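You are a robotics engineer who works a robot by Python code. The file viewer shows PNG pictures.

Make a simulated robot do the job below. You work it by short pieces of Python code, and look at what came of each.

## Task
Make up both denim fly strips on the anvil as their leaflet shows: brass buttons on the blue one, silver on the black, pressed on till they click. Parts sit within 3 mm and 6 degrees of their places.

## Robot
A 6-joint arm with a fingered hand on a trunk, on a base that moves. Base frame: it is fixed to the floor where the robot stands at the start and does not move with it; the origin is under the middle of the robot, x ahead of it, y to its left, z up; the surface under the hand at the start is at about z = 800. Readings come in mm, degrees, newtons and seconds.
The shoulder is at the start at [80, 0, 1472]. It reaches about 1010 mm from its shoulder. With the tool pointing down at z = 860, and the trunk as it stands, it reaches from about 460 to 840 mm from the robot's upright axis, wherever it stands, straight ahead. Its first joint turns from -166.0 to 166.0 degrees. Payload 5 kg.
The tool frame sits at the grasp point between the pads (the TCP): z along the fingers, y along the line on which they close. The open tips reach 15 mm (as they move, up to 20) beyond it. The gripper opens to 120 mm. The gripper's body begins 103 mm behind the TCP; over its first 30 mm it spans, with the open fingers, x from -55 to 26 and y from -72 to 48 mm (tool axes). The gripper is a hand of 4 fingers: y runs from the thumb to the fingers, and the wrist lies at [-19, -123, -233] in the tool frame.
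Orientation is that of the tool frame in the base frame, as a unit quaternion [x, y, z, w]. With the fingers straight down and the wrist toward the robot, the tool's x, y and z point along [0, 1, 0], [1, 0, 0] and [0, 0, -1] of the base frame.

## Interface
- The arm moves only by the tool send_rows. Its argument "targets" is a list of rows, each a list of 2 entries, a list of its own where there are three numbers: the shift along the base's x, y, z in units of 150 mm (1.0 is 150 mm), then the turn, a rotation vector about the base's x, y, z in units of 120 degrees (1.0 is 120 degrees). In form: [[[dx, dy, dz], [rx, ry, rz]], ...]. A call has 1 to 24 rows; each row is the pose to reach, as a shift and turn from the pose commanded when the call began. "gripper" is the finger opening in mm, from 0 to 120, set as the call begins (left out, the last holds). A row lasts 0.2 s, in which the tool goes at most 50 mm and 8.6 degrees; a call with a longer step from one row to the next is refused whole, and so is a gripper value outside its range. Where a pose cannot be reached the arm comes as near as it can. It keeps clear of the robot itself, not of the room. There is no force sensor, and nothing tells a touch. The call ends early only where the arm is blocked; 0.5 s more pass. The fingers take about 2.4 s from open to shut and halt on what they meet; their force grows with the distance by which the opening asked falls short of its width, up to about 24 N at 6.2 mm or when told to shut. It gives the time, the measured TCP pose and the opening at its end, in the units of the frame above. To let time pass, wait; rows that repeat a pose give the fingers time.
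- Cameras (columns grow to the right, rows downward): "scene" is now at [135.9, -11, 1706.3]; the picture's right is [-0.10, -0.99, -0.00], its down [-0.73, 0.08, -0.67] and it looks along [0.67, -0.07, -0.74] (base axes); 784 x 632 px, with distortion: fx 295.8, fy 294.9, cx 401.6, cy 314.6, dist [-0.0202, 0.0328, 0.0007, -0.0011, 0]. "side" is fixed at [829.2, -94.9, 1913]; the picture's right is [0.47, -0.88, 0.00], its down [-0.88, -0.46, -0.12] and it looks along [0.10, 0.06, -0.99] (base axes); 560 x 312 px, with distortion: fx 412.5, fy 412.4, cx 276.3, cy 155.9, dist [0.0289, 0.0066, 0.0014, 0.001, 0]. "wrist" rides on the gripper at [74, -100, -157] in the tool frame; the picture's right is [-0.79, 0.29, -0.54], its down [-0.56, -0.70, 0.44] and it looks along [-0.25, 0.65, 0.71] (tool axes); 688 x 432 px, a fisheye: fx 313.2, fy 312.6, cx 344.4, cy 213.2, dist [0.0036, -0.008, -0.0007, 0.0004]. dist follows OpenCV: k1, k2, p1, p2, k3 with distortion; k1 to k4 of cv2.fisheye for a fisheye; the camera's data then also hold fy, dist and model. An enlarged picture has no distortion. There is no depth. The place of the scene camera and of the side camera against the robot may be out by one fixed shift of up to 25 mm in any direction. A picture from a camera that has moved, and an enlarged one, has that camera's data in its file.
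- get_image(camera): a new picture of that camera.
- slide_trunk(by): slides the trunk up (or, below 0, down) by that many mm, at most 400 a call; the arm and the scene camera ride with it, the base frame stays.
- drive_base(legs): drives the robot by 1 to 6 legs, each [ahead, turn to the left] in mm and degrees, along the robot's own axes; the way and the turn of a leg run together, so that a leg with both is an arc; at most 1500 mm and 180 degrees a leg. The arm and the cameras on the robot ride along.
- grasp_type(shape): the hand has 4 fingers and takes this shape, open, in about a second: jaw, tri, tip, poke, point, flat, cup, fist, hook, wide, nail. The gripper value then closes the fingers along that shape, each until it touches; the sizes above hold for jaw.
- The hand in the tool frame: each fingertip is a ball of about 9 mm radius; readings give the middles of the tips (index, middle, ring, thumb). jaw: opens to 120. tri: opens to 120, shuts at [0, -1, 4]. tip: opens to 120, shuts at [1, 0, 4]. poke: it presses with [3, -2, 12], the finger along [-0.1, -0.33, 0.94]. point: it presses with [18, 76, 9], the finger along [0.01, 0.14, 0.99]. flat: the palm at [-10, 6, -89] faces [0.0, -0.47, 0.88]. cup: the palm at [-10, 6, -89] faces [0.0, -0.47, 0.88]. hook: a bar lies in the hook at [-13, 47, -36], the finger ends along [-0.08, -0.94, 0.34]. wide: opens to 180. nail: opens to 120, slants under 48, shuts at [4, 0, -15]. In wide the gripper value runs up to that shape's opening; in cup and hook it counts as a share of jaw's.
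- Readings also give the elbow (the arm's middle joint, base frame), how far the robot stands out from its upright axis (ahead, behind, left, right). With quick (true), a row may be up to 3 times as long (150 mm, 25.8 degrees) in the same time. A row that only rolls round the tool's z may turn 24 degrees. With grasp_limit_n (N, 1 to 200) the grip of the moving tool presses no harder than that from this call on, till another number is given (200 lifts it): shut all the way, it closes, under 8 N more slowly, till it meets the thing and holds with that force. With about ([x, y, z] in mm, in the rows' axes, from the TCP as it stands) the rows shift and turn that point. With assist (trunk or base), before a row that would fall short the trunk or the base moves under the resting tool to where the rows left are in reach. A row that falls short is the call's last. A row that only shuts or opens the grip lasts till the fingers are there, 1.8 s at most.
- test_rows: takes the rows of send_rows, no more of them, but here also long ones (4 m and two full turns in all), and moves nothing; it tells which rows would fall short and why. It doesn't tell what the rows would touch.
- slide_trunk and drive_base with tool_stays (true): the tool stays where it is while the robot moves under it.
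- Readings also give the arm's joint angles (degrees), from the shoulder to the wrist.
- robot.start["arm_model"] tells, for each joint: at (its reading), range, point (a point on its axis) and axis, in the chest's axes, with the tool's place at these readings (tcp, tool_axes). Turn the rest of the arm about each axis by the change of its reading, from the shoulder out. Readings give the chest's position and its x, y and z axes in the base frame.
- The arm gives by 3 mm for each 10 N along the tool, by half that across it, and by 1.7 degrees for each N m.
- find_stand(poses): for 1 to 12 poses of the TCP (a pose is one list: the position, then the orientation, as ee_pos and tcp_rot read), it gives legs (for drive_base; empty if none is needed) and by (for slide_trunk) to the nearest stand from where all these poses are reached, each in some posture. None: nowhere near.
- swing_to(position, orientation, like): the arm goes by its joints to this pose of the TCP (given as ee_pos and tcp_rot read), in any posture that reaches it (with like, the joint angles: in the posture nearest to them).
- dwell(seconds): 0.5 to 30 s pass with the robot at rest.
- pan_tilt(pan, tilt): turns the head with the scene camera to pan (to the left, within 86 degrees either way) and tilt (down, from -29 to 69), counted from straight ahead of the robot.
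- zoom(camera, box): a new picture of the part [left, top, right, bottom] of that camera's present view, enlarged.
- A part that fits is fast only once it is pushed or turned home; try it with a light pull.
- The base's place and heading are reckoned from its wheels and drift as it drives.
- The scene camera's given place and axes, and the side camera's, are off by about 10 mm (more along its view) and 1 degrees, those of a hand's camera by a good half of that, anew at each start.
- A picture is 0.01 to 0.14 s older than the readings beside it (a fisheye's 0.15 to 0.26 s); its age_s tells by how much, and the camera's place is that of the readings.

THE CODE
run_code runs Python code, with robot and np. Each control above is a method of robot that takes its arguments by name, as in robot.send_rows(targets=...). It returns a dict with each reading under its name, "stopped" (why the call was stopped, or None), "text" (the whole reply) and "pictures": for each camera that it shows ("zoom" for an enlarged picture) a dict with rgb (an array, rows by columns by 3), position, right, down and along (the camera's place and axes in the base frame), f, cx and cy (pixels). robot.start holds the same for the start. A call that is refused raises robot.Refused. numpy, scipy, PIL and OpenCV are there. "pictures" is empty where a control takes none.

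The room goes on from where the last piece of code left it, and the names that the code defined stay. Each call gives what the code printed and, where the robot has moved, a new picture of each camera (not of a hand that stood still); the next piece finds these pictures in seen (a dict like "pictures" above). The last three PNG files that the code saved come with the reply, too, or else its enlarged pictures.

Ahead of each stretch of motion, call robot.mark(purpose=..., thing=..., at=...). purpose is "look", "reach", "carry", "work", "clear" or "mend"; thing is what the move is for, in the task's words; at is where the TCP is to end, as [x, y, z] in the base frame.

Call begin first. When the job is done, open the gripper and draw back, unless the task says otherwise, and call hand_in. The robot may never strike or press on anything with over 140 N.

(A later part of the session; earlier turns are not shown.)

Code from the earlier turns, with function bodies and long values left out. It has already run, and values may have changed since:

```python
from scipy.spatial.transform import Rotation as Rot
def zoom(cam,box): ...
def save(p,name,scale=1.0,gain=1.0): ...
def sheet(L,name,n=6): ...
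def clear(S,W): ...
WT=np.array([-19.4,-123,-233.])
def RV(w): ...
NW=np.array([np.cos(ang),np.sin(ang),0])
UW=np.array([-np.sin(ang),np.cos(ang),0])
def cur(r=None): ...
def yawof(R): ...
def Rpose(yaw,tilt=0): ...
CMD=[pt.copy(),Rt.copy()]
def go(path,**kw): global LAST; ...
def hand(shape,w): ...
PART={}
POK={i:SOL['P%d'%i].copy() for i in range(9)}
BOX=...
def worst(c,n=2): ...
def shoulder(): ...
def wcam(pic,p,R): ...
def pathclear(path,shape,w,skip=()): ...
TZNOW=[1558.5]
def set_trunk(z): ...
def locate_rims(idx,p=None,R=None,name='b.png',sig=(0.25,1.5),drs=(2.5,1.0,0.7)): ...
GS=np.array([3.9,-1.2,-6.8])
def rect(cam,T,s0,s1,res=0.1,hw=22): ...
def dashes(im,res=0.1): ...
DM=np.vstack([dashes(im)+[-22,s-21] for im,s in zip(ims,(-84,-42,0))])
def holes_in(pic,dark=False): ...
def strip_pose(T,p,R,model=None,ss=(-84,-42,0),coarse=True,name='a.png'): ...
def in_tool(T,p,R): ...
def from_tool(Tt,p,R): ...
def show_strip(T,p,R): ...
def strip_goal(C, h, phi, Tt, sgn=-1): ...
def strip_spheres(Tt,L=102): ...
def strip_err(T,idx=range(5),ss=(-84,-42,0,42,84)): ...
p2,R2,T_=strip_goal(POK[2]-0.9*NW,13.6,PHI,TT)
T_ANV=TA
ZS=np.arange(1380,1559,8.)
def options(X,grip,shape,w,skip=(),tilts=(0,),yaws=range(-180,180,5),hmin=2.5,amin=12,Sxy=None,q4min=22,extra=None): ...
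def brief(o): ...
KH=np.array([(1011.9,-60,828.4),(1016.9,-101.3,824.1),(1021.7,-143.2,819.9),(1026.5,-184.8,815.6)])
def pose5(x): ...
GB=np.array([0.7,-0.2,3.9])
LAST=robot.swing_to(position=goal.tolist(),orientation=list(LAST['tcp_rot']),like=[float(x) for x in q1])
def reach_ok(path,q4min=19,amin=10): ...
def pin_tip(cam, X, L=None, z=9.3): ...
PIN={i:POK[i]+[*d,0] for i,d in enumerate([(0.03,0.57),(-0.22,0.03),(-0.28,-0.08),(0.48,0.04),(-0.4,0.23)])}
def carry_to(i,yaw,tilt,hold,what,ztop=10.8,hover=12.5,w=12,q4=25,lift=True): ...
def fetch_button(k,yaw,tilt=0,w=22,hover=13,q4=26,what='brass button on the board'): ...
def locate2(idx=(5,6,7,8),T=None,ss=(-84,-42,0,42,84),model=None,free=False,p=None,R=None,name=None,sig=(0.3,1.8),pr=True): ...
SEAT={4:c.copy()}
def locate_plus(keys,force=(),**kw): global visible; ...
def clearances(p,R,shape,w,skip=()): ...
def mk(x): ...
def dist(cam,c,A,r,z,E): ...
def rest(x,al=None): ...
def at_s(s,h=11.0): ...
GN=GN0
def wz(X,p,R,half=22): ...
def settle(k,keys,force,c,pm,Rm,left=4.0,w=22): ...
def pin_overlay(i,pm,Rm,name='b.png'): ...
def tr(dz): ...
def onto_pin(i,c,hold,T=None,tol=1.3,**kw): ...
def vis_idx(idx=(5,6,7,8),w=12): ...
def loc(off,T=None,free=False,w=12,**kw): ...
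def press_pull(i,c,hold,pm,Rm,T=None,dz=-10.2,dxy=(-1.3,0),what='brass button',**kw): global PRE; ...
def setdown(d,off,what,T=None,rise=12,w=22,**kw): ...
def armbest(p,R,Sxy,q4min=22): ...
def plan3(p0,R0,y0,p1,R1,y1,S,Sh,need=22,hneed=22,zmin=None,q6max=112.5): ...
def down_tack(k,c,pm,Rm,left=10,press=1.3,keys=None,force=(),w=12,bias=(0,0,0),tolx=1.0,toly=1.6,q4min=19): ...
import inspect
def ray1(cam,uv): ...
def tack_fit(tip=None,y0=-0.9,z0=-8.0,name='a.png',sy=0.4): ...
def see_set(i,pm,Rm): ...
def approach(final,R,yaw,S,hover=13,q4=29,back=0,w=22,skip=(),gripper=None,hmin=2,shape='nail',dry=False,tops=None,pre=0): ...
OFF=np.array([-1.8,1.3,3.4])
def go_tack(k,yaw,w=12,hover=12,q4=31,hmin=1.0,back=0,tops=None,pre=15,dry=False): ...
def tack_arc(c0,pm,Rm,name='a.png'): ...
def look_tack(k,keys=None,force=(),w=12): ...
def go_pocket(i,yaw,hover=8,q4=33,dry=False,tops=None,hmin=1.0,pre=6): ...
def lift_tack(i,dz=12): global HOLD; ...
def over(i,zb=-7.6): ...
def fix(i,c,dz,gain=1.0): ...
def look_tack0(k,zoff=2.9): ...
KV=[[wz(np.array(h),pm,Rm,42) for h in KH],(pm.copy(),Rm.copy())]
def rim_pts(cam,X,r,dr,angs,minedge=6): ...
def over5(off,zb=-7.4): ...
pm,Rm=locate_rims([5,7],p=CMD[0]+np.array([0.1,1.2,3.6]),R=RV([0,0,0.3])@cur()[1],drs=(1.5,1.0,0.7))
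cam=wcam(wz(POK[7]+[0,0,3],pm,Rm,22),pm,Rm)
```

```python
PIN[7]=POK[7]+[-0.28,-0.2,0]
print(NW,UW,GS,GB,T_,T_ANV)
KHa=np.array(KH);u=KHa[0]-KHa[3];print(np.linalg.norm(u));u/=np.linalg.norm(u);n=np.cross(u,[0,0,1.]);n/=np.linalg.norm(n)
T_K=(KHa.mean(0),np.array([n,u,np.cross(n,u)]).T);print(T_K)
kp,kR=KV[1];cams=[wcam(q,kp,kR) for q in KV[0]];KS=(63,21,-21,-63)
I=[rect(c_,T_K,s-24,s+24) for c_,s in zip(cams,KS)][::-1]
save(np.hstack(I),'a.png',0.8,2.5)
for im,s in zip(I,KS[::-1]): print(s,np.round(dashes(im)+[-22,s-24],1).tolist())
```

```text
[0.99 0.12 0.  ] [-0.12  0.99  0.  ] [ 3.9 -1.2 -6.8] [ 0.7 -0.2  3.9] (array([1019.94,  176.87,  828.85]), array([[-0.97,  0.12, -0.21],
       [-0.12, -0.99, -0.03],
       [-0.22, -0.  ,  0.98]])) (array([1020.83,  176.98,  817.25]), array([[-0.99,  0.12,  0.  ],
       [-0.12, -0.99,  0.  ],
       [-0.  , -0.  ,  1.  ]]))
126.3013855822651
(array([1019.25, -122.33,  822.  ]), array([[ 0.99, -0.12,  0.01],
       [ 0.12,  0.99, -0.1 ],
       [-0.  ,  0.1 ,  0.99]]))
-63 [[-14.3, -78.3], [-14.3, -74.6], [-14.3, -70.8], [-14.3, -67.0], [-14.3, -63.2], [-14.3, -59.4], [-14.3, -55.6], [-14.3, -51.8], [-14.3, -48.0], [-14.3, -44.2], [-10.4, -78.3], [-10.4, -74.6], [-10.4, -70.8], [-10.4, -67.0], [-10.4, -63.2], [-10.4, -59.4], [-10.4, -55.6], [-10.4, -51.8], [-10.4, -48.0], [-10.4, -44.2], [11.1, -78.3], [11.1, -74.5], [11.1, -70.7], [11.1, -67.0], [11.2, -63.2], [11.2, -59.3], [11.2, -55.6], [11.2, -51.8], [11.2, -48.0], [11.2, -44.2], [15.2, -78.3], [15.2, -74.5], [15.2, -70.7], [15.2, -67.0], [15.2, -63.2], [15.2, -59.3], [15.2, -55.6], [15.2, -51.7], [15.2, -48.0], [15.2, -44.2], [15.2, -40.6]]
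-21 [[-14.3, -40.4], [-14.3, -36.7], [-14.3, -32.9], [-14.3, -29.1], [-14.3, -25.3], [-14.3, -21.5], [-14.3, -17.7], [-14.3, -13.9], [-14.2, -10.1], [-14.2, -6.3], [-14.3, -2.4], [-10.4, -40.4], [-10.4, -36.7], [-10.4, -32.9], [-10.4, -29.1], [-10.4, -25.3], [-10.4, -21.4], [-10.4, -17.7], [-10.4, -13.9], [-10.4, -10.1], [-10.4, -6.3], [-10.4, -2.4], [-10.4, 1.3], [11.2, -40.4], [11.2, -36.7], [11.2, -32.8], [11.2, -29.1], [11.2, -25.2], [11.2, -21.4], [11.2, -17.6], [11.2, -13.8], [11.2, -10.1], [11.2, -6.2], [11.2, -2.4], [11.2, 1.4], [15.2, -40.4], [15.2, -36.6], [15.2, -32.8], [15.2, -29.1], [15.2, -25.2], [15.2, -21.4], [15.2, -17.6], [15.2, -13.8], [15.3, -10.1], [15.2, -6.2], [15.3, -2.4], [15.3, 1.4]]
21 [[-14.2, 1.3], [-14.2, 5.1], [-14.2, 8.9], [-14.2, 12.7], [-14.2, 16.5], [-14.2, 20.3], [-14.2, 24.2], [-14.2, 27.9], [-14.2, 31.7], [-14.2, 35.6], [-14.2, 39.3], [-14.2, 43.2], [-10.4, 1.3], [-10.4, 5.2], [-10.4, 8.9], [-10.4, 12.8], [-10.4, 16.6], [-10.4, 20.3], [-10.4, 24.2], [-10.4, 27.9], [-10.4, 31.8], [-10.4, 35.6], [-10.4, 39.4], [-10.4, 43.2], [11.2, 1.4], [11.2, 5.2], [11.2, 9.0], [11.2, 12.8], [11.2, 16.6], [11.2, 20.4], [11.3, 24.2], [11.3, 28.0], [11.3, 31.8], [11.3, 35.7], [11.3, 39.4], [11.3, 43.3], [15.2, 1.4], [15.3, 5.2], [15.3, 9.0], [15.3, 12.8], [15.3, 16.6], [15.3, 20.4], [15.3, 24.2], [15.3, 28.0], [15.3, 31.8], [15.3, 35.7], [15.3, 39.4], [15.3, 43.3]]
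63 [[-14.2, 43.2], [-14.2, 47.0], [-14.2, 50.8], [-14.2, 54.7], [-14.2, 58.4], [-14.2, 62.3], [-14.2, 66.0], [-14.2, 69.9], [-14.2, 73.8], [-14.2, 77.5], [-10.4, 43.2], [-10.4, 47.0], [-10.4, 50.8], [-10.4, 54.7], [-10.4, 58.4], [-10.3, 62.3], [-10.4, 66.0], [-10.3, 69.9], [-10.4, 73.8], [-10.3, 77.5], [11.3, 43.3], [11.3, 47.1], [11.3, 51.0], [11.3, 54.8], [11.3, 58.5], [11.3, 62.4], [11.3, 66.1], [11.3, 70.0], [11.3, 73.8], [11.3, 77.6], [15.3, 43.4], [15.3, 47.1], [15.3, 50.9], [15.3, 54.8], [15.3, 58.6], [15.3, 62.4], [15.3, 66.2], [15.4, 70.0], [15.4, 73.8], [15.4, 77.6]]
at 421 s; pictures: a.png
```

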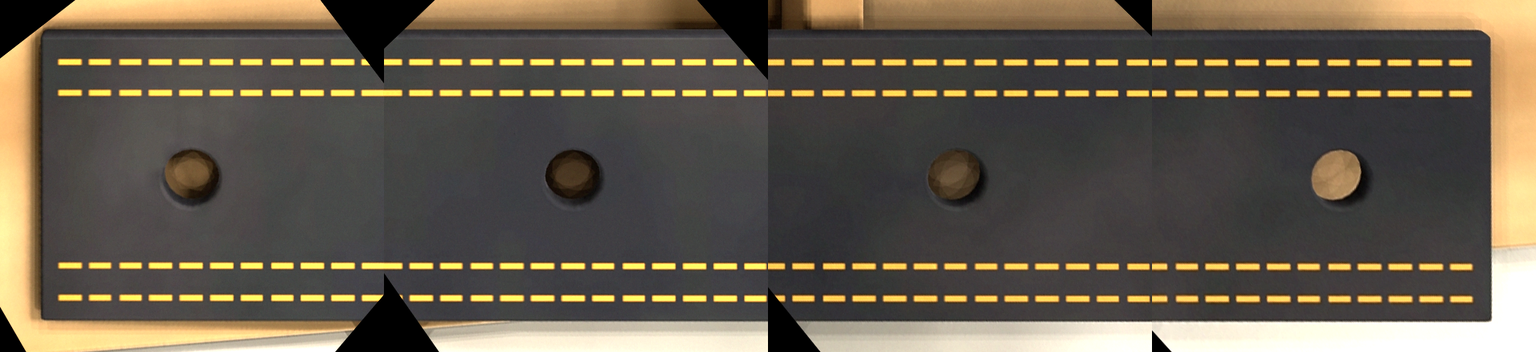

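```python
DK=np.array([[n_,(-78.3+0.28+3.801*k)*1.0026] for n_ in np.array([-14.25,-10.4,11.2,15.25])-0.2 for k in range(42)]);DK[:,0]*=1.0026
T_K=(T_K[0]+T_K[1]@[0.2,-0.28,0],T_K[1]);KS=(-63,-21,21,63)
CK=np.mean([PIN[i] for i in (5,6,7,8)],0);print(CK,[(round(float((PIN[i]-CK)@NW),2),round(float((PIN[i]-CK)@UW),2)) for i in (5,6,7,8)])
RK0=np.array([[0,1,0],[1,0,0],[0,0,-1.]])  # tool axes in the strip frame
def tool_for(T,s,zt=-9.5):
    R=T[1]@RK0;return T[0]+T[1]@[0,s,0]-R@np.array([4.0,-0.6,zt]),R
A=np.array([NW,UW,[0,0,1.]]).T
for s in (-28,-21,-14,-7,0,7,14,21,28):
    p,R=tool_for(T_K,s);a=worst(clearances(p,R,'nail',38,('black',)),3)
    p2,R2=tool_for((CK+[0,0,2+2],A),s);b=worst(clearances(p2,R2,'nail',33,('P5','P6','P7','P8')),3)
    print(s,'pick',a,'| place',b)
hd=np.radians(LAST['robot x, y, heading'][2]);fw=np.array([np.cos(hd),np.sin(hd)]);S0=shoulder()[:2].copy()
for back in (0,30,45,60,75,90):
    row=[]
    for nm,(p,R) in (('pick-21',tool_for(T_K,-21)),('pick21',tool_for(T_K,21)),('pl-21',tool_for((CK+[0,0,3],A),-21)),('pl21',tool_for((CK+[0,0,3],A),21))):
        Sh=np.array([[*(S0-back*fw),z] for z in ZS]);c_,q4,fd=clear(Sh,np.broadcast_to(p+R@WT,Sh.shape));c_=np.where(q4>=23,c_,-999);j=c_.argmax()
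        q6=np.degrees(np.arccos(fd[j]@(R@[0,0.6,0.8])));row.append('%s a%.0f z%.0f q4 %.0f q6 %.0f'%(nm,c_[j],ZS[j],q4[j],q6))
    print(back,row)
```

```text
[965.27 170.29 815.24] [(0.03, 62.43), (-0.19, 21.44), (-0.27, -21.18), (0.43, -62.7)]
-28 pick S2 0 rib1 21 wall 27 | place P3 -3 box 8 P2 9
-21 pick S2 0 rib1 15 S1 26 | place P3 2 P2 3 box 7
-14 pick S2 1 rib1 9 S1 20 | place P2 -2 box 7 P3 8
-7 pick S2 3 rib1 3 S1 14 | place P2 -5 box 6 P3 14
0 pick rib1 0 S2 7 S1 9 | place P2 -5 box 5 P3 21
7 pick rib1 1 S1 5 S2 9 | place P2 -5 box 5 P1 15
14 pick rib1 2 S1 2 S2 14 | place P2 -3 box 4 P1 9
21 pick S1 2 rib1 5 S2 20 | place P2 2 P1 3 box 3
28 pick S1 3 rib1 11 S2 26 | place P1 -2 box 2 P2 8
0 ['pick-21 a12 z1558 q4 44 q6 36', 'pick21 a3 z1558 q4 49 q6 37', 'pl-21 a-6 z1558 q4 48 q6 37', 'pl21 a3 z1558 q4 42 q6 36']
30 ['pick-21 a37 z1558 q4 29 q6 30', 'pick21 a22 z1558 q4 38 q6 32', 'pl-21 a10 z1558 q4 37 q6 32', 'pl21 a25 z1558 q4 27 q6 29']
45 ['pick-21 a39 z1548 q4 26 q6 29', 'pick21 a37 z1558 q4 29 q6 28', 'pl-21 a23 z1558 q4 28 q6 28', 'pl21 a27 z1548 q4 23 q6 28']
60 ['pick-21 a32 z1532 q4 26 q6 31', 'pick21 a40 z1548 q4 25 q6 27', 'pl-21 a25 z1548 q4 24 q6 27', 'pl21 a21 z1532 q4 24 q6 30']
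75 ['pick-21 a27 z1516 q4 25 q6 32', 'pick21 a35 z1532 q4 24 q6 29', 'pl-21 a20 z1532 q4 24 q6 28', 'pl21 a4 z1508 q4 29 q6 34']
90 ['pick-21 a24 z1500 q4 24 q6 32', 'pick21 a31 z1516 q4 23 q6 29', 'pl-21 a3 z1508 q4 29 q6 33', 'pl21 a0 z1492 q4 28 q6 35']
at 421 s; pictures: none, as the robot has not moved
```

```python
for k,v in list(globals().items()):
    if isinstance(v,tuple) and len(v)==2 and all(isinstance(a,np.ndarray) for a in v) and v[0].shape==(3,) and v[1].shape==(3,3) and np.abs(v[0]).max()<200: print(k,v[0],v[1].round(3))
print(BOX['box'])
```

```text
TT [ 9.92 -0.49 -8.45] [[-0.08 -1.    0.02]
 [-1.    0.08  0.01]
 [-0.01 -0.02 -1.  ]]
((887, 162), (772, 160), 60, 875)
at 421 s; pictures: none, as the robot has not moved
```

```python
RK0=np.array([[0,1,0],[1,0,0],[0,0,-1.]]);RK0=RV([0,0,-4.6])@RK0
def tool_for(T,s,zt=-9.3):
    R=T[1]@RK0;return T[0]+T[1]@[0,s,0]-R@np.array([4.0,-0.3,zt]),R
p,R=tool_for((CK+[0,0,5],A),-17.5);print(yawof(R),R.T@A)
for s in (-20,-17.5,-15,-12):
    p,R=tool_for(T_K,s);a=worst(clearances(p,R,'nail',36,('black',)),3)
    p2,R2=tool_for((CK+[0,0,2+3],A),s,-8.5);b=worst(clearances(p2,R2,'nail',33,('P5','P6','P7','P8')),3)
    print(s,'pick',a,'| place',b)
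for back in (35,42,50,58):
    row=[]
    for nm,(p,R) in (('pick',tool_for(T_K,-17)),('place',tool_for((CK+[0,0,5],A),-17)),('hover',tool_for((CK+[0,0,16],A),-17))):
        Sh=np.array([[*(S0-back*fw),z] for z in ZS]);c_,q4,fd=clear(Sh,np.broadcast_to(p+R@WT,Sh.shape));c_=np.where(q4>=22,c_,-999);j=c_.argmax()
        row.append('%s a%.0f z%.0f q4 %.0f'%(nm,c_[j],ZS[j],q4[j]))
    print(back,row)
bk=BOX.pop('black')
for Sxy in (S0,S0-47*fw):
    print('stand',Sxy)
    for k in ('S0','S1','S2','S3'): print(k,brief(options(PART[k]+[0,0,9.3],GN,'nail',22,skip=(k,),yaws=range(-180,180,10),hmin=1.0,amin=15,Sxy=Sxy,q4min=24)))
    for i in (5,6,7,8):
        sv=dict(SEAT);SEAT.update({j:PIN[j] for j in (5,6,7,8)})
        print(i,brief(options(PIN[i]+[0,0,11.2],GN,'nail',18,yaws=range(-120,120,6),hmin=1.0,amin=15,Sxy=Sxy,q4min=24)));SEAT.clear();SEAT.update(sv)
BOX['black']=bk
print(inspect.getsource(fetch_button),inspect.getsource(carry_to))
```

```text
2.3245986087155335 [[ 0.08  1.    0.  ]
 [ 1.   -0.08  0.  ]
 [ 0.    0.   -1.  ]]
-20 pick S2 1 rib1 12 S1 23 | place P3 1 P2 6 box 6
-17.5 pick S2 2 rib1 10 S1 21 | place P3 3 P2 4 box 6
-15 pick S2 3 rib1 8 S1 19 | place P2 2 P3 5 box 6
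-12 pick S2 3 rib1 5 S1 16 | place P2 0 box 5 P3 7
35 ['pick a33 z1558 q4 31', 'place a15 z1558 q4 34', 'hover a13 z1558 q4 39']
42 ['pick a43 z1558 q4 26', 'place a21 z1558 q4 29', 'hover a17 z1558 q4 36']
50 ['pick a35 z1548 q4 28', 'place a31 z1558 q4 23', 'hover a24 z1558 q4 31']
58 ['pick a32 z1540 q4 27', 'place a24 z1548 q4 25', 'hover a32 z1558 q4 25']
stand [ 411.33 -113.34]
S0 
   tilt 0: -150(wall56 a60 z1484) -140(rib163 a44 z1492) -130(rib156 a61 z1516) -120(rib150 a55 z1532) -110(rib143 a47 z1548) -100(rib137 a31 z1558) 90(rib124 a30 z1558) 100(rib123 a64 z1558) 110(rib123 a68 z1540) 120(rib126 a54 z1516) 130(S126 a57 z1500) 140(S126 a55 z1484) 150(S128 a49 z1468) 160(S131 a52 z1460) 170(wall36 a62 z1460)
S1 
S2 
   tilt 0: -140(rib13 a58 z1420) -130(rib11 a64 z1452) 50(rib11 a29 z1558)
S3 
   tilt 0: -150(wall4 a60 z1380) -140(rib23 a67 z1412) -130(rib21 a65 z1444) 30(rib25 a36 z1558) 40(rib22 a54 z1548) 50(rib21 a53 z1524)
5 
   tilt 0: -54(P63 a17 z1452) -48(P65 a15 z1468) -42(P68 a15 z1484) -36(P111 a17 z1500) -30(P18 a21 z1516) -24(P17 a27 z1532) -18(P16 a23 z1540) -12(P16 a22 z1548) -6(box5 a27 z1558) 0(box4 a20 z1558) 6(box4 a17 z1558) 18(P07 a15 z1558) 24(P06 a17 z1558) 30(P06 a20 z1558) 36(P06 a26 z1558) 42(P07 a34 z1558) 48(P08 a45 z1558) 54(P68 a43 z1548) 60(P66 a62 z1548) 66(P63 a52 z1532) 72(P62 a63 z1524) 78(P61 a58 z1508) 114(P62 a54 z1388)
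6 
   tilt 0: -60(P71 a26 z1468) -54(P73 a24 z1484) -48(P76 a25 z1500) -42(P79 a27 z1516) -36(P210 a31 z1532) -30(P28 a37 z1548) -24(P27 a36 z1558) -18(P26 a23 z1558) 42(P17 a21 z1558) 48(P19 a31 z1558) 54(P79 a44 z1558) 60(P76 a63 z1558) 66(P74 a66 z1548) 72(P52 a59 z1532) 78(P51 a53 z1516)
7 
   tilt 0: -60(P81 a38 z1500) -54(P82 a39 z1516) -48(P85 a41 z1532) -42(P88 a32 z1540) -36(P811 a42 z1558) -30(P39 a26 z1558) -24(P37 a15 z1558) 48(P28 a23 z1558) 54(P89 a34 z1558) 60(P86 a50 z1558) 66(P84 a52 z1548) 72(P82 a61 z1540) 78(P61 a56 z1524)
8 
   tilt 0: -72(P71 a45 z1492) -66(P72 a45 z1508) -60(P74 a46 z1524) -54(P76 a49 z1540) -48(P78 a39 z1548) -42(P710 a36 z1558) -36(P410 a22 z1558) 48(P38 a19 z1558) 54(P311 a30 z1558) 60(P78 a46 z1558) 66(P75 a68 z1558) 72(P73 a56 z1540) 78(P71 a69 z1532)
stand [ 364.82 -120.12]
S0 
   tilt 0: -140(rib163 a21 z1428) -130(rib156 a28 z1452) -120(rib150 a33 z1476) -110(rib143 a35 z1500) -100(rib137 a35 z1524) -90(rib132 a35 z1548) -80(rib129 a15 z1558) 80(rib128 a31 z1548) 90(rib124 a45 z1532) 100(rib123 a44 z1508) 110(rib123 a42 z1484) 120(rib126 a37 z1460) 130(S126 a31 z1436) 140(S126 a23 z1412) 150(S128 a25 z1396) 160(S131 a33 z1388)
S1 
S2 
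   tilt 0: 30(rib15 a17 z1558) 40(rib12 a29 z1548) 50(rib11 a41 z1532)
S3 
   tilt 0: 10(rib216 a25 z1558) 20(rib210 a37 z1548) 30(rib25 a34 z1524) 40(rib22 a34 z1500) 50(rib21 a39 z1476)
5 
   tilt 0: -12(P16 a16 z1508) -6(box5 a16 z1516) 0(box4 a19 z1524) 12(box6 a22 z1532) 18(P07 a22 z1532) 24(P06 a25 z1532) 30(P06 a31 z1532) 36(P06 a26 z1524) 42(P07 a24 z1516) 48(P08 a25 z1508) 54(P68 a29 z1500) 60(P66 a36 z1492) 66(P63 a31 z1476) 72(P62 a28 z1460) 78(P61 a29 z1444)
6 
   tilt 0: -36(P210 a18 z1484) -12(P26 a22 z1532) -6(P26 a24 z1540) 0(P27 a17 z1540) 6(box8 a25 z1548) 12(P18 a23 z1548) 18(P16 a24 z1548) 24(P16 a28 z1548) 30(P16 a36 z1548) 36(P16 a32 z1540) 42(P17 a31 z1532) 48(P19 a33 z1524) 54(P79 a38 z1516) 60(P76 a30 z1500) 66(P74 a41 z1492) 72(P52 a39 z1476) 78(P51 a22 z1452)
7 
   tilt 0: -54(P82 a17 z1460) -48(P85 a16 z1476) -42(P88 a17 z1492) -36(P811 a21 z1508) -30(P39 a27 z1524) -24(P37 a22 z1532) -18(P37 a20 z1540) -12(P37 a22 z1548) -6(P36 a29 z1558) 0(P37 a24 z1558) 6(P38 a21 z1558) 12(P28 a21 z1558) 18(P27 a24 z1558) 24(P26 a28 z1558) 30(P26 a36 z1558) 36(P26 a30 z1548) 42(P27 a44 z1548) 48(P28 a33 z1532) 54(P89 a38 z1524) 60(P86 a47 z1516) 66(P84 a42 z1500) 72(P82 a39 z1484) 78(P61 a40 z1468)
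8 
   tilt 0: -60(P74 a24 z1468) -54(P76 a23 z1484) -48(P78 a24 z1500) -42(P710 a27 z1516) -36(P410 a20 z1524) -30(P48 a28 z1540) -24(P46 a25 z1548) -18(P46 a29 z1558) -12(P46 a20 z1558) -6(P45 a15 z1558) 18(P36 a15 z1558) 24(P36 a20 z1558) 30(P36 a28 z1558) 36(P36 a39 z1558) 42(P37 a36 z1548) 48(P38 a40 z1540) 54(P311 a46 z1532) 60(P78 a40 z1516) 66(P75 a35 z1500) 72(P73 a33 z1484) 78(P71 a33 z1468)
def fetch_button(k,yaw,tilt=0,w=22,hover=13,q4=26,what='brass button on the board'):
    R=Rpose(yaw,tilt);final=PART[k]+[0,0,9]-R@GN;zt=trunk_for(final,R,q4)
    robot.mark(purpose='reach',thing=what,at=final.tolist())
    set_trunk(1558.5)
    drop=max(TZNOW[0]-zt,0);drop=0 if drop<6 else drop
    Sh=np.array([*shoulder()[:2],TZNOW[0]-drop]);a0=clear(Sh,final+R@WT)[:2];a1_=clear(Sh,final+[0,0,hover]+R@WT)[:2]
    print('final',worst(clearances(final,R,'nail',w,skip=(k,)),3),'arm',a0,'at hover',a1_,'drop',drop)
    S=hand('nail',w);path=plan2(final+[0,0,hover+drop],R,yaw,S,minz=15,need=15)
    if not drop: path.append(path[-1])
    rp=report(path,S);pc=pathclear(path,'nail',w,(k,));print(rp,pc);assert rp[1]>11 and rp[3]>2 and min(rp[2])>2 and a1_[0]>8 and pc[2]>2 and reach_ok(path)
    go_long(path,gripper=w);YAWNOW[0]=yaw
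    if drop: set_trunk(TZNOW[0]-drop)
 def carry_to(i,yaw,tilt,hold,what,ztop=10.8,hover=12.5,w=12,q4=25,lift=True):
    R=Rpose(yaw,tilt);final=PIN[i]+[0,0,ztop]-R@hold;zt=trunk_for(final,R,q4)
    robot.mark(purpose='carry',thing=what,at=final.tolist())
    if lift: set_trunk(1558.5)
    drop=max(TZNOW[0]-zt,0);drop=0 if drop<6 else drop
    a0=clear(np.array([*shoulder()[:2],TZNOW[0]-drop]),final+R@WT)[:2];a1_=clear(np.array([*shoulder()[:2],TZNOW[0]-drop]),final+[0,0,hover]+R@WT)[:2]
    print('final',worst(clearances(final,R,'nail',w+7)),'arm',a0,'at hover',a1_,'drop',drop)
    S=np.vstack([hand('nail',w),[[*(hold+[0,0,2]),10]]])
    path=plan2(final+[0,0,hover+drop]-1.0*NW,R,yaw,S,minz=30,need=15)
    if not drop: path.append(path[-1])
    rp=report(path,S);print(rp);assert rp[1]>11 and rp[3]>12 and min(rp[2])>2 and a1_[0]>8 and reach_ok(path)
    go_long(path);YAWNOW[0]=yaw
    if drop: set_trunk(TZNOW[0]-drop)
at 421 s; pictures: none, as the robot has not moved
```

```python
bk=BOX.pop('black')
for yaw in list(range(-10,40,5))+[150,160,170,180,-170,-160,-150]:
    R=Rpose(yaw,0);p=PART['S1']+[0,0,9.3]-R@GN;row=[]
    for back in (0,47,55,65,80,100):
        Sh=np.array([[*(S0-back*fw),z] for z in ZS]);c_,q4,fd=clear(Sh,np.broadcast_to(p+R@WT,Sh.shape));q6=np.degrees(np.arccos(fd@(R@[0,0.6,0.8])));c_=np.where((q4>=22)&(q6<113),c_,-999);j=c_.argmax();row.append('%d:a%.0f z%.0f'%(back,c_[j],ZS[j]))
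    print(yaw,worst(clearances(p,R,'nail',22,('S1',)),2),row)
BOX['black']=bk
```

```text
-10 rib1 -1 S2 25 ['0:a-29 z1558', '47:a-16 z1558', '55:a-13 z1558', '65:a-9 z1558', '80:a-1 z1558', '100:a17 z1558']
-5 rib1 0 S2 25 ['0:a-29 z1558', '47:a-16 z1558', '55:a-13 z1558', '65:a-8 z1558', '80:a-0 z1558', '100:a18 z1558']
0 rib1 2 S2 25 ['0:a-28 z1558', '47:a-15 z1558', '55:a-11 z1558', '65:a-7 z1558', '80:a1 z1558', '100:a21 z1558']
5 rib1 4 S2 26 ['0:a-27 z1558', '47:a-13 z1558', '55:a-9 z1558', '65:a-5 z1558', '80:a4 z1558', '100:a9 z1548']
10 rib1 3 S2 26 ['0:a-25 z1558', '47:a-10 z1558', '55:a-7 z1558', '65:a-1 z1558', '80:a9 z1558', '100:a15 z1548']
15 rib1 1 S2 25 ['0:a-22 z1558', '47:a-6 z1558', '55:a-2 z1558', '65:a3 z1558', '80:a15 z1558', '100:a25 z1548']
20 rib1 0 S2 23 ['0:a-19 z1558', '47:a-1 z1558', '55:a3 z1558', '65:a10 z1558', '80:a25 z1558', '100:a22 z1540']
25 rib1 -1 S2 20 ['0:a-15 z1558', '47:a5 z1558', '55:a10 z1558', '65:a19 z1558', '80:a20 z1548', '100:a21 z1532']
30 rib1 -2 S2 18 ['0:a-10 z1558', '47:a13 z1558', '55:a20 z1558', '65:a31 z1558', '80:a20 z1540', '100:a23 z1524']
35 rib1 -2 S2 16 ['0:a-4 z1558', '47:a24 z1558', '55:a33 z1558', '65:a28 z1548', '80:a22 z1532', '100:a12 z1508']
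150 wall -17 rib1 -3 ['0:a-999 z1380', '47:a-999 z1380', '55:a-999 z1380', '65:a-999 z1380', '80:a-999 z1380', '100:a-999 z1380']
160 wall -25 rib1 -3 ['0:a-999 z1380', '47:a-999 z1380', '55:a-999 z1380', '65:a-999 z1380', '80:a-999 z1380', '100:a-999 z1380']
170 wall -29 rib1 -1 ['0:a-999 z1380', '47:a-999 z1380', '55:a-999 z1380', '65:a-999 z1380', '80:a-999 z1380', '100:a-999 z1380']
180 wall -30 rib1 1 ['0:a-999 z1380', '47:a-999 z1380', '55:a-999 z1380', '65:a-999 z1380', '80:a-999 z1380', '100:a-999 z1380']
-170 wall -26 rib1 4 ['0:a-999 z1380', '47:a-999 z1380', '55:a-999 z1380', '65:a-999 z1380', '80:a-999 z1380', '100:a-999 z1380']
-160 wall -19 rib1 0 ['0:a-999 z1380', '47:a-999 z1380', '55:a-999 z1380', '65:a-999 z1380', '80:a-999 z1380', '100:a-999 z1380']
-150 wall -9 rib1 -2 ['0:a71 z1388', '47:a-999 z1380', '55:a-999 z1380', '65:a-999 z1380', '80:a-999 z1380', '100:a-999 z1380']
at 421 s; pictures: none, as the robot has not moved
```

```python
bk=BOX.pop('black')
for back in (92,100):
    Sxy=S0-back*fw;print('stand',back,Sxy)
    for k in ('S0','S1','S2','S3'): print(k,brief(options(PART[k]+[0,0,9.3],GN,'nail',22,skip=(k,),yaws=list(range(-4,20,4))+list(range(20,130,10)),hmin=1.0,amin=12,Sxy=Sxy,q4min=22)))
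    for i in (5,6,7,8):
        sv=dict(SEAT);SEAT.update({j:PIN[j] for j in (5,6,7,8)})
        print(i,brief(options(PIN[i]+[0,0,11.2],GN,'nail',18,yaws=range(-60,120,6),hmin=1.0,amin=12,Sxy=Sxy,q4min=23)));SEAT.clear();SEAT.update(sv)
BOX['black']=bk
```

```text
stand 92 [ 320.3  -126.62]
S0 
   tilt 0: 60(rib141 a12 z1548) 70(rib134 a26 z1532) 80(rib128 a15 z1500) 90(rib124 a20 z1476)
S1 
   tilt 0: 4(rib13 a14 z1558) 8(rib13 a18 z1558) 12(rib12 a25 z1558) 16(rib11 a15 z1548)
S2 
   tilt 0: 4(rib115 a13 z1558) 8(rib117 a18 z1558) 12(rib114 a26 z1558) 16(rib112 a17 z1548) 20(rib19 a13 z1540) 30(rib15 a16 z1524) 40(rib12 a27 z1508) 50(rib11 a13 z1476)
S3 
   tilt 0: -4(rib214 a18 z1540) 0(rib215 a13 z1532) 4(rib216 a22 z1532) 8(rib217 a20 z1524) 12(rib215 a19 z1516) 16(rib212 a20 z1508) 20(rib210 a21 z1500) 30(rib25 a36 z1484) 40(rib22 a29 z1452) 50(rib21 a28 z1420)
5 
   tilt 0: 60(P66 a13 z1428)
6 
   tilt 0: 24(P16 a16 z1500) 48(P19 a14 z1468) 60(P76 a19 z1444)
7 
   tilt 0: 0(P37 a17 z1516) 6(P38 a14 z1516) 12(P28 a13 z1516) 18(P27 a16 z1516) 24(P26 a23 z1516) 30(P26 a19 z1508) 36(P26 a18 z1500) 42(P27 a20 z1492) 48(P28 a26 z1484) 54(P89 a20 z1468) 60(P86 a16 z1452) 66(P84 a17 z1436)
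8 
   tilt 0: -24(P46 a12 z1500) -12(P46 a12 z1516) -6(P45 a17 z1524) 0(P46 a13 z1524) 6(P48 a24 z1532) 12(P38 a25 z1532) 18(P36 a16 z1524) 24(P36 a24 z1524) 30(P36 a21 z1516) 36(P36 a22 z1508) 42(P37 a25 z1500) 48(P38 a17 z1484) 54(P311 a27 z1476) 60(P78 a25 z1460) 72(P73 a13 z1420)
stand 100 [ 312.38 -127.77]
S0 
   tilt 0: 60(rib141 a23 z1548) 70(rib134 a25 z1524) 80(rib128 a15 z1492) 90(rib124 a23 z1468) 100(rib123 a15 z1436)
S1 
   tilt 0: 0(rib12 a21 z1558) 8(rib13 a12 z1548) 12(rib12 a18 z1548) 16(rib11 a13 z1540)
S2 
   tilt 0: -4(rib113 a14 z1558) 0(rib114 a18 z1558) 4(rib115 a23 z1558) 12(rib114 a19 z1548) 16(rib112 a14 z1540) 30(rib15 a14 z1516) 50(rib11 a14 z1468)
S3 
   tilt 0: -4(rib214 a16 z1532) 4(rib216 a20 z1524) 8(rib217 a18 z1516) 12(rib215 a18 z1508) 16(rib212 a19 z1500) 20(rib210 a20 z1492) 30(rib25 a23 z1468) 40(rib22 a31 z1444) 50(rib21 a19 z1404)
5 
6 
   tilt 0: 48(P19 a16 z1460)
7 
   tilt 0: 6(P38 a13 z1508) 12(P28 a13 z1508) 18(P27 a16 z1508) 30(P26 a19 z1500) 36(P26 a18 z1492) 42(P27 a22 z1484) 48(P28 a13 z1468)
8 
   tilt 0: -24(P46 a12 z1492) -6(P45 a17 z1516) 18(P36 a16 z1516) 24(P36 a24 z1516) 30(P36 a21 z1508) 36(P36 a22 z1500) 42(P37 a27 z1492) 48(P38 a18 z1476) 54(P311 a14 z1460) 60(P78 a12 z1444) 66(P75 a14 z1428)
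at 421 s; pictures: none, as the robot has not moved
```

```python
for lift in (40,50,60,70):
    row=[]
    for back in (0,15,30,40,50):
        Sh=np.array([*(S0-back*fw),1558.5]);W=CMD[0]+[0,0,lift]+CMD[1]@WT;c_,q4,fd=clear(Sh,W);row.append('%d: a%.0f q4 %.0f'%(back,c_,q4))
    print(lift,row)
print(TZNOW,LAST['robot x, y, heading'],LAST['stands out'])
```

```text
40 ['0: a39 q4 42', '15: a51 q4 35', '30: a70 q4 25', '40: a-999 q4 12', '50: a-999 q4 12']
50 ['0: a37 q4 46', '15: a48 q4 40', '30: a63 q4 32', '40: a78 q4 23', '50: a-999 q4 12']
60 ['0: a37 q4 49', '15: a46 q4 44', '30: a59 q4 37', '40: a70 q4 31', '50: a87 q4 21']
70 ['0: a37 q4 52', '15: a46 q4 47', '30: a57 q4 41', '40: a66 q4 36', '50: a78 q4 29']
[np.float64(1546.8)] [331.7, -124.9, 8.3] [739.0, 296.0, 338.0, 338.0]
at 421 s; pictures: none, as the robot has not moved
```

```python
p_pick,R_pick=tool_for(T_K,-17)
robot.mark(purpose='reach',thing='black denim strip',at=p_pick.tolist())
set_trunk(1558.5)
path=[(CMD[0]+np.array(d_),CMD[1]) for d_ in ((0,0,10),(2,-6,28),(5,-16,46),(7,-22,54))]
for back in (0,50):
    Sh=np.array([*(S0-back*fw),1558.5]);print(back,np.round(clear(Sh,path[-1][0]+CMD[1]@WT)[:2]))
assert reach_ok(path);print(pathclear(path,'nail',24,()))
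go(path,gripper=36)
p0_,R0_=cur()
LAST=robot.drive_base(legs=[[-50,0]],tool_stays=True);print(LAST['text'][:900]);p1_,R1_=cur();print(p1_-p0_,p1_-CMD[0],shoulder())
```

```text
trunk 11.7 pos [960.1, 230.5, 818.5] err [-0.48  2.04  2.6 ] chest z 1556.8 q [-17.9, 33.2, 0.0, 30.2, 29.5, -32.8, -46.7] None
0 [36. 52.]
50 [79. 28.]
reach: arm 35 q4 35..52 True
(0, 'P0', 16.3)
t 423.4 pos [965.8 209.1 872.7] err [-1.78  2.64  2.8 ] rot err [ 0.11 -0.04 -0.17] width 36.4 stopped None chest z 1556.8 q [-15.6, 25.7, 0.0, 53.3, 22.9, -47.7, -39.1]
  tips [2.8, 28.1, -14.3] [2.4, -28.1, -17.4]
time: 424.9
ee_pos: [964.5, 210.5, 872.5]
tcp_rot: [0.325, 0.946, 0.001, -0.001]
width: 36.4
shape: nail
fingertips: [[2.8, 28.1, -14.3], [-10.5, -4.0, -56.0], [-33.7, -8.1, -66.0], [2.4, -28.1, -17.4]]
joint angles: [-14.3, 38.5, 0.0, 30.4, 28.3, -39.3, -47.1]
elbow: [625.7, -12.4, 1264.5]
trunk travel left (down, up): [-837.0, 3.0]
robot x, y, heading: [279.6, -132.3, 7.9]
stands out: [792.0, 296.0, 338.0, 338.0]
chest position: [282.7, -133.1, 1557.0]
chest axes: [[0.9903, 0.1389, 0.0004], [-0.1389, 0.9903, -0.0001], [-0.0004, 0.0, 1.0]]
head pan, tilt: [-5.8, 47.6]
[-1.3  1.4 -0.2] [-3.08  4.04  2.6 ] [ 361.92 -121.99 1557.03]
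at 425 s; pictures: scene, wrist, side
```

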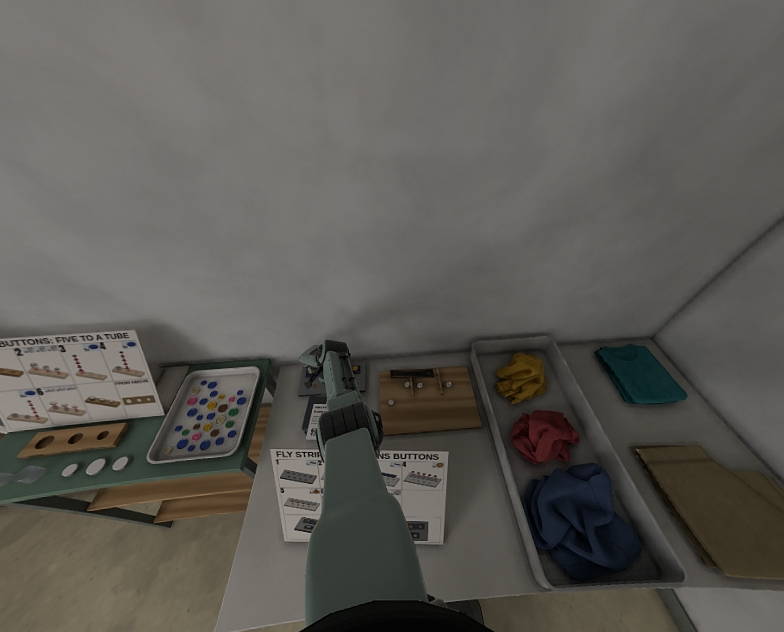

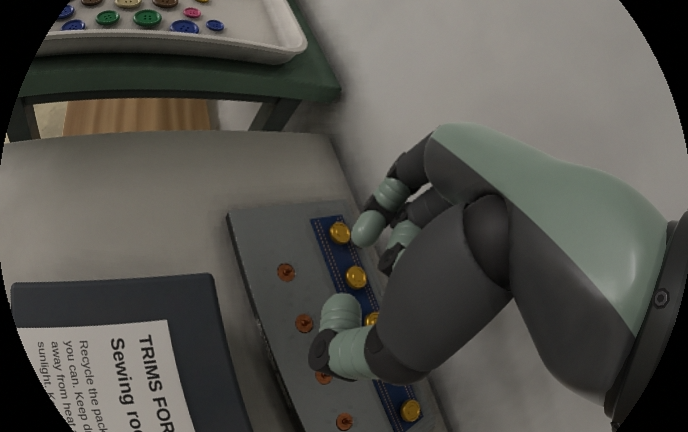

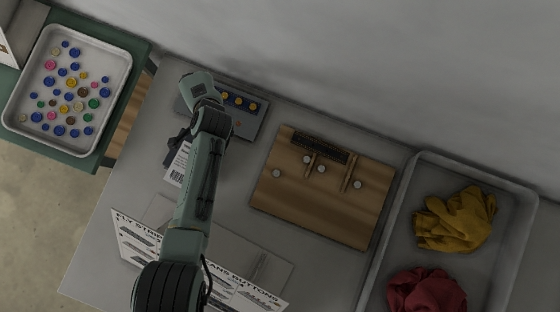

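```python
pm,Rm=locate_rims([5,6,8],drs=(3.5,1.5,1.0,0.7),sig=(0.35,3));pm,Rm,_=locate2(idx=[5,6,8],p=pm,R=Rm)
p_,R_=cur();print('located - read',pm-p_,np.degrees(Rot.from_matrix(Rm@R_.T).as_rotvec()),'located - cmd',pm-CMD[0])
L=[]
for i in (5,6,8):
    cam=wcam(wz(POK[i]+[0,0,4],pm,Rm,16),pm,Rm);c_,s_=pin_tip(cam,POK[i],L);print(i,c_-POK[i],s_,PIN[i]-POK[i])
sheet(L,'a.png',3)
```

```text
rims {5: 60, 6: 60, 8: 58} corr [-0.13  0.14 -0.01  1.68 -2.08 -0.2 ] sd [0.34 0.2  0.22] med 0.028163708807767307
rims [5, 6, 8] dashes [28, 27, 7] corr [ 0.   -0.17 -0.   -0.17 -0.01  0.01] sd [0.12 0.11 0.12] strip change [ 0.   -0.    0.22 -0.58 -0.69 -0.  ] med 0.13
located - read [ 1.51 -2.08 -0.19] [-0.12 -0.04 -0.02] located - cmd [-1.57  1.96  2.41]
5 [ 0.08 -0.36  0.  ] 0.9268005939681494 [ 0.05 -0.5   0.  ]
6 [-0.08  0.56  0.  ] 0.9669389475159702 [-0.28  0.44  0.  ]
8 [0.4 0.4 0. ] 0.9719656281677719 [0.36 0.36 0.  ]
at 425 s; pictures: b.png, a.png
```

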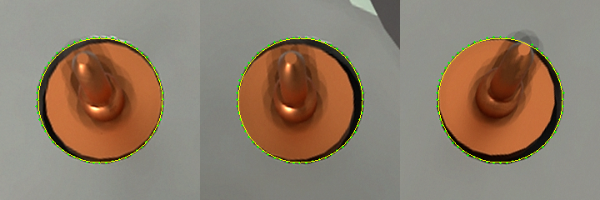

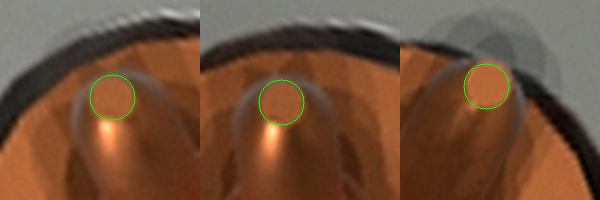

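```python
PIN[5]=POK[5]+[0.07,-0.42,0];PIN[6]=POK[6]+[-0.15,0.52,0];PIN[8]=POK[8]+[0.38,0.38,0]
yk=yawof(R_pick);print(yk,p_pick)
path,Sh=approach(p_pick-OFF*[0.8,1,0],R_pick,yk,hand('nail',36),hover=7,q4=29,w=36,skip=('black',),hmin=1,dry=True)
print([(np.round(p).astype(int).tolist(),round(yawof(R))) for p,R in path]);print([round(float(clearances(p,R,'nail',36)['black']),1) for p,R in path])
```

```text
2.0961247279548134 [1021.78 -142.41  810.59]
plan3 pen 0 arm 30 hand 28 q4 28 q6 45
  trunk 1558 rows 11 arm 30 (10, 'S2', 15.0) mid 32 drop 7 True
hover arm [38. 29.] final S2 2 rib1 11 S1 22
[([970, 189, 869], 49), ([976, 155, 867], 45), ([982, 116, 866], 39), ([988, 77, 867], 34), ([994, 37, 868], 28), ([1001, -2, 869], 23), ([1007, -41, 868], 18), ([1013, -80, 862], 12), ([1019, -116, 847], 7), ([1022, -137, 832], 3), ([1023, -144, 825], 2)]
[195.2, 166.2, 133.9, 104.6, 80.8, 58.7, 45.9, 42.6, 32.2, 19.4, 13.2]
at 425 s; pictures: none, as the robot has not moved
```

```python
approach(p_pick-OFF*[0.8,1,0],R_pick,yk,hand('nail',36),hover=7,q4=29,w=36,skip=('black',),hmin=1)
pm,Rm=locate_plus(['S0','S1','S2','S3'],shape='nail',w=36,nmax=10);print('pose-cmd',pm-CMD[0])
T1=strip_pose(T_K,pm,Rm,model=DK,ss=KS,coarse=False);Tt=show_strip(T1,pm,Rm)
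pg,Rg=tool_for(T1,-17);print('to go',pg-pm,(pg-pm)@Rm,np.degrees(Rot.from_matrix(Rg@Rm.T).as_rotvec()))
```

```text
plan3 pen 0 arm 30 hand 28 q4 28 q6 45
  trunk 1558 rows 11 arm 30 (10, 'S2', 15.0) mid 32 drop 7 True
hover arm [38. 29.] final S2 2 rib1 11 S1 22
(11, 28.8, [48, 47, 47, 42, 38, 35, 32, 29, 28, 27, 27], 39)
t 427.5 pos [1023.3 -139.9  826. ] err [0.08 3.81 1.5 ] rot err [ 0.29  0.01 -0.13] width 36.4 stopped None chest z 1557.7 q [15.1, 33.3, 0.0, 30.9, 20.8, -30.1, -21.9]
  tips [2.8, 28.1, -14.3] [2.4, -28.1, -17.4]
trunk -6.9 pos [1023.1, -141.0, 818.8] err [-0.12  2.71  1.2 ] chest z 1551.5 q [15.0, 33.2, 0.0, 31.2, 20.6, -30.2, -21.7] None
locate n 3 of 3 corr [-0.3   0.01  0.09 -1.3  -0.95  0.58] sd [0.09 0.12 0.41] rms 0.15
pose-cmd [-1.42  1.75  1.78]
strip: n [9, 31, 44, 40] med 0.024 change [ 0.14  0.13  0.05  0.44 -0.55 -0.98]
  in tool: middle [19.1  -1.16  0.38] long axis [ 1.   -0.08 -0.  ] skew -4.69 up [-0.  0. -1.] | world [1019.97 -122.97  820.94] normal yaw 6.72 slope along 5.96 across -0.12
to go [ 0.47 -0.81 -9.87] [-1.82  0.52  9.73] [0.14 0.12 0.1 ]
at 428 s; pictures: scene, wrist, side, a.png
```

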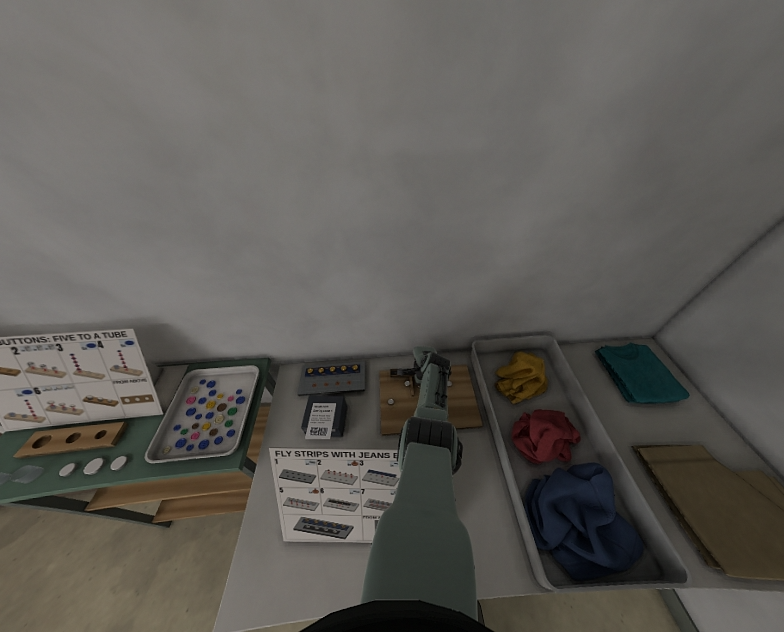

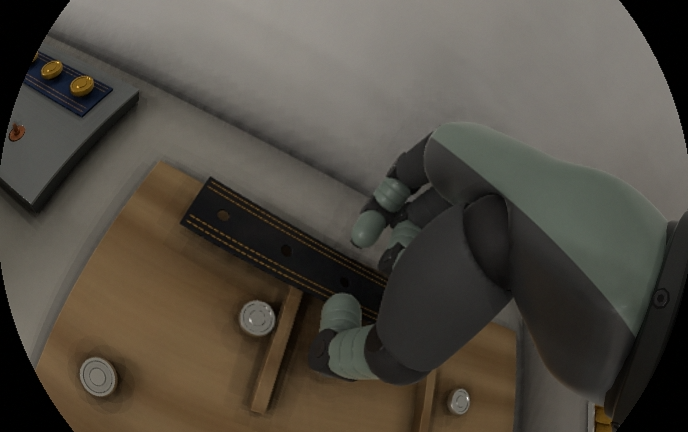

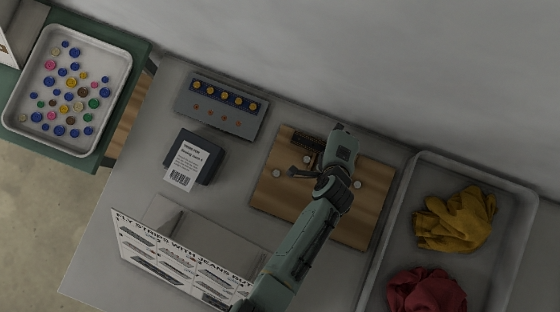

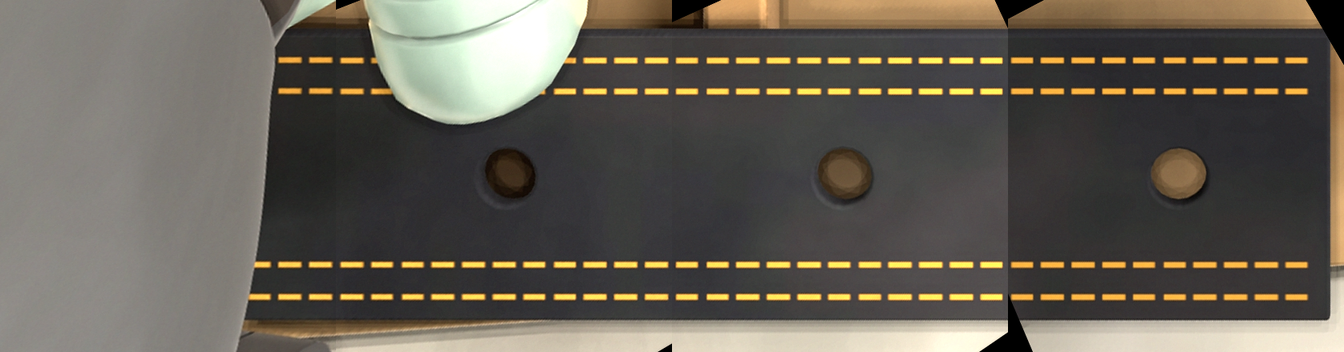

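```python
tr(-9.6)
pm,Rm=locate_plus(['S0','S1','S2','S3'],shape='nail',w=36,nmax=10);print('pose-cmd',pm-CMD[0])
T1=strip_pose(T1,pm,Rm,model=DK,ss=KS,coarse=False,name=None);Tt=show_strip(T1,pm,Rm);print('grip point in tool',Tt[0]+Tt[1]@[0,-17,0],LAST['fingertips'])
save(zoom('wrist',[290,205,410,335]),'a.png',1.3,2.2)
```

```text
trunk -9.6 pos [1022.1, -140.3, 809.4] err [-1.12  3.41  1.4 ] chest z 1541.9 q [15.1, 33.3, 0.0, 31.0, 20.7, -30.1, -21.8] None
locate n 3 of 3 corr [-0.16 -0.07  0.12  0.16 -1.85 -1.33] sd [0.09 0.12 0.41] rms 0.1
pose-cmd [-0.96  1.55  0.06]
strip: n [1, 37, 44, 39] med 0.028 change [ 0.12 -0.2   0.08 -0.13  0.06  0.42]
  in tool: middle [ 20.51  -1.79 -11.26] long axis [ 1.   -0.08 -0.  ] skew -4.72 up [-0.  0. -1.] | world [1019.84 -122.97  821.37] normal yaw 6.81 slope along 6.08 across 0.09
grip point in tool [  3.57  -0.39 -11.19] [[2.8, 28.1, -14.3], [-10.5, -4.0, -56.0], [-33.7, -8.1, -66.0], [2.4, -28.1, -17.4]]
at 429 s; pictures: scene, wrist, side, a.png
```

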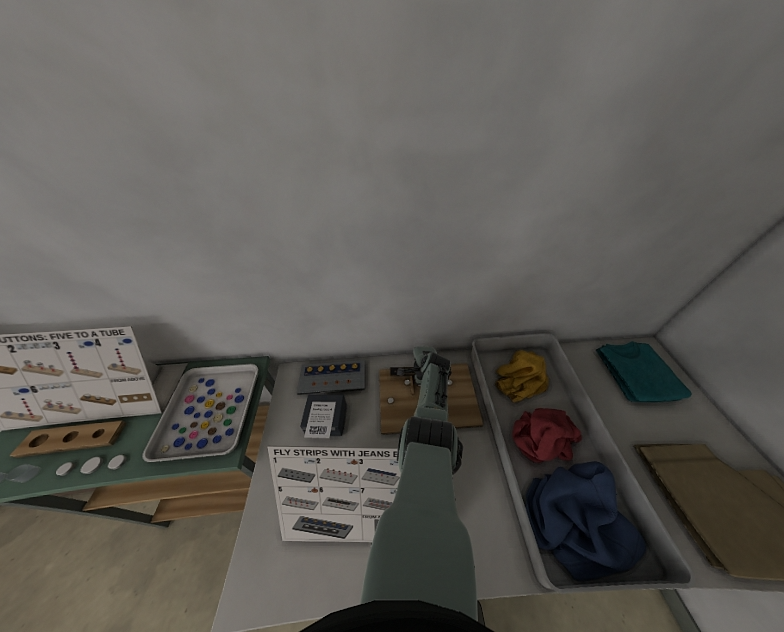

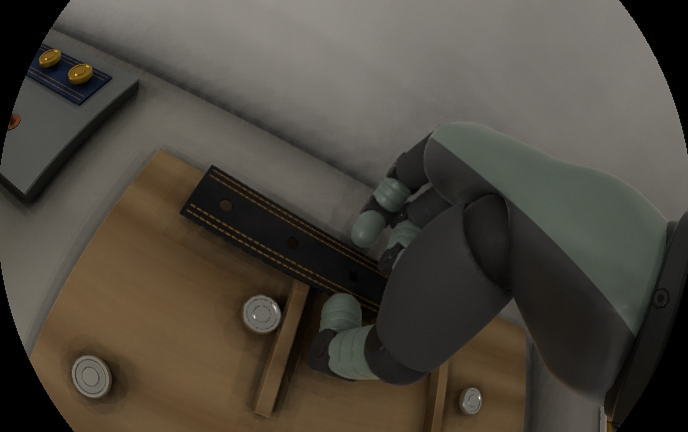

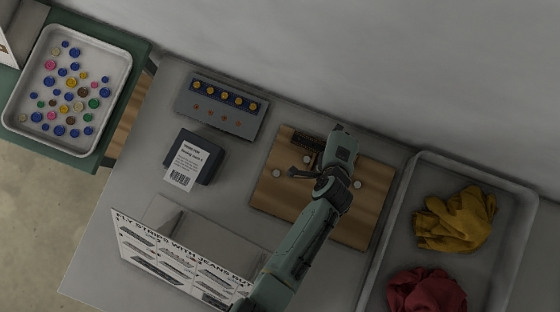

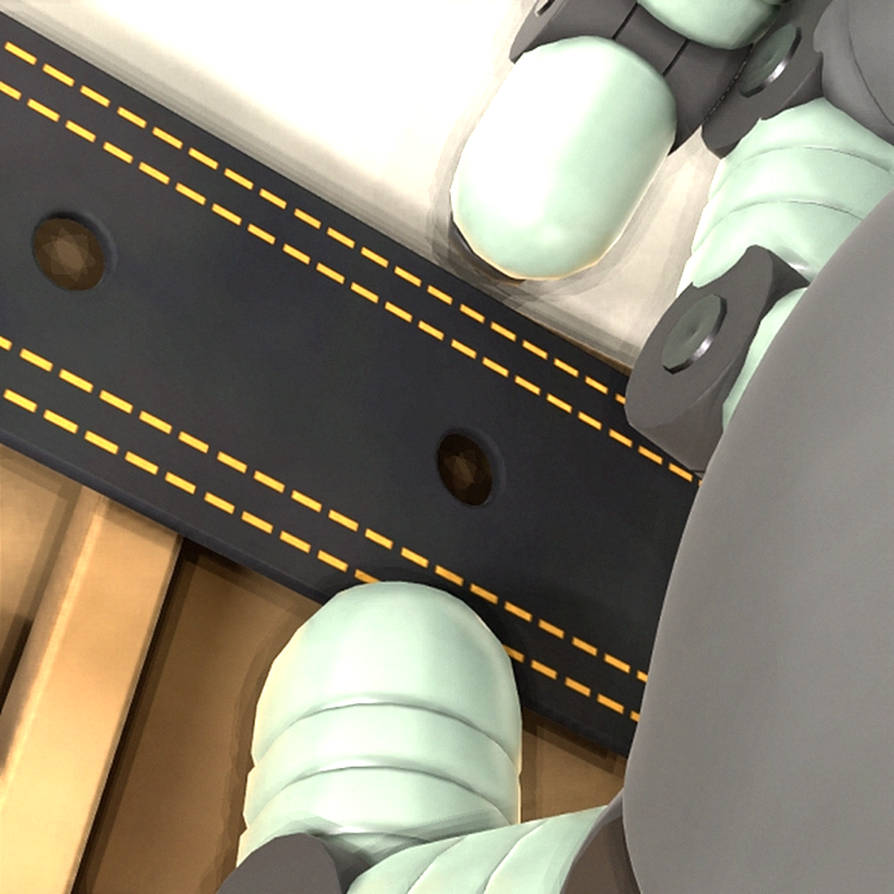

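```python
tr(2.3)
pm,Rm=locate_plus(['S0','S1','S2','S3'],shape='nail',w=36,nmax=10);print('pose-cmd',pm-CMD[0])
T1=strip_pose(T1,pm,Rm,model=DK,ss=KS,coarse=False,name=None);Tt=show_strip(T1,pm,Rm);print('grip point in tool',Tt[0]+Tt[1]@[0,-17,0],LAST['fingertips'])
```

```text
trunk 2.3 pos [1023.6, -140.8, 811.5] err [0.38 2.91 1.2 ] chest z 1543.3 q [15.1, 33.3, 0.0, 31.1, 20.7, -30.1, -21.8] None
locate n 3 of 3 corr [-0.19 -0.03  0.1  -1.26 -1.39 -0.53] sd [0.09 0.12 0.4 ] rms 0.18
pose-cmd [-0.88  1.51  0.66]
strip: n [3, 36, 44, 40] med 0.022 change [-0.07  0.02 -0.05  0.09 -0.04 -0.18]
  in tool: middle [20.23 -1.77 -8.21] long axis [ 1.   -0.08 -0.  ] skew -4.70 up [-0.  0. -1.] | world [1019.93 -122.98  821.19] normal yaw 6.76 slope along 6.01 across 0.06
grip point in tool [ 3.28 -0.38 -8.15] [[2.8, 28.1, -14.3], [-10.5, -4.0, -56.0], [-33.7, -8.1, -66.0], [2.4, -28.1, -17.4]]
at 430 s; pictures: scene, wrist, side, 2000_zoom.png, 2001_zoom.png, 2002_zoom.png
```

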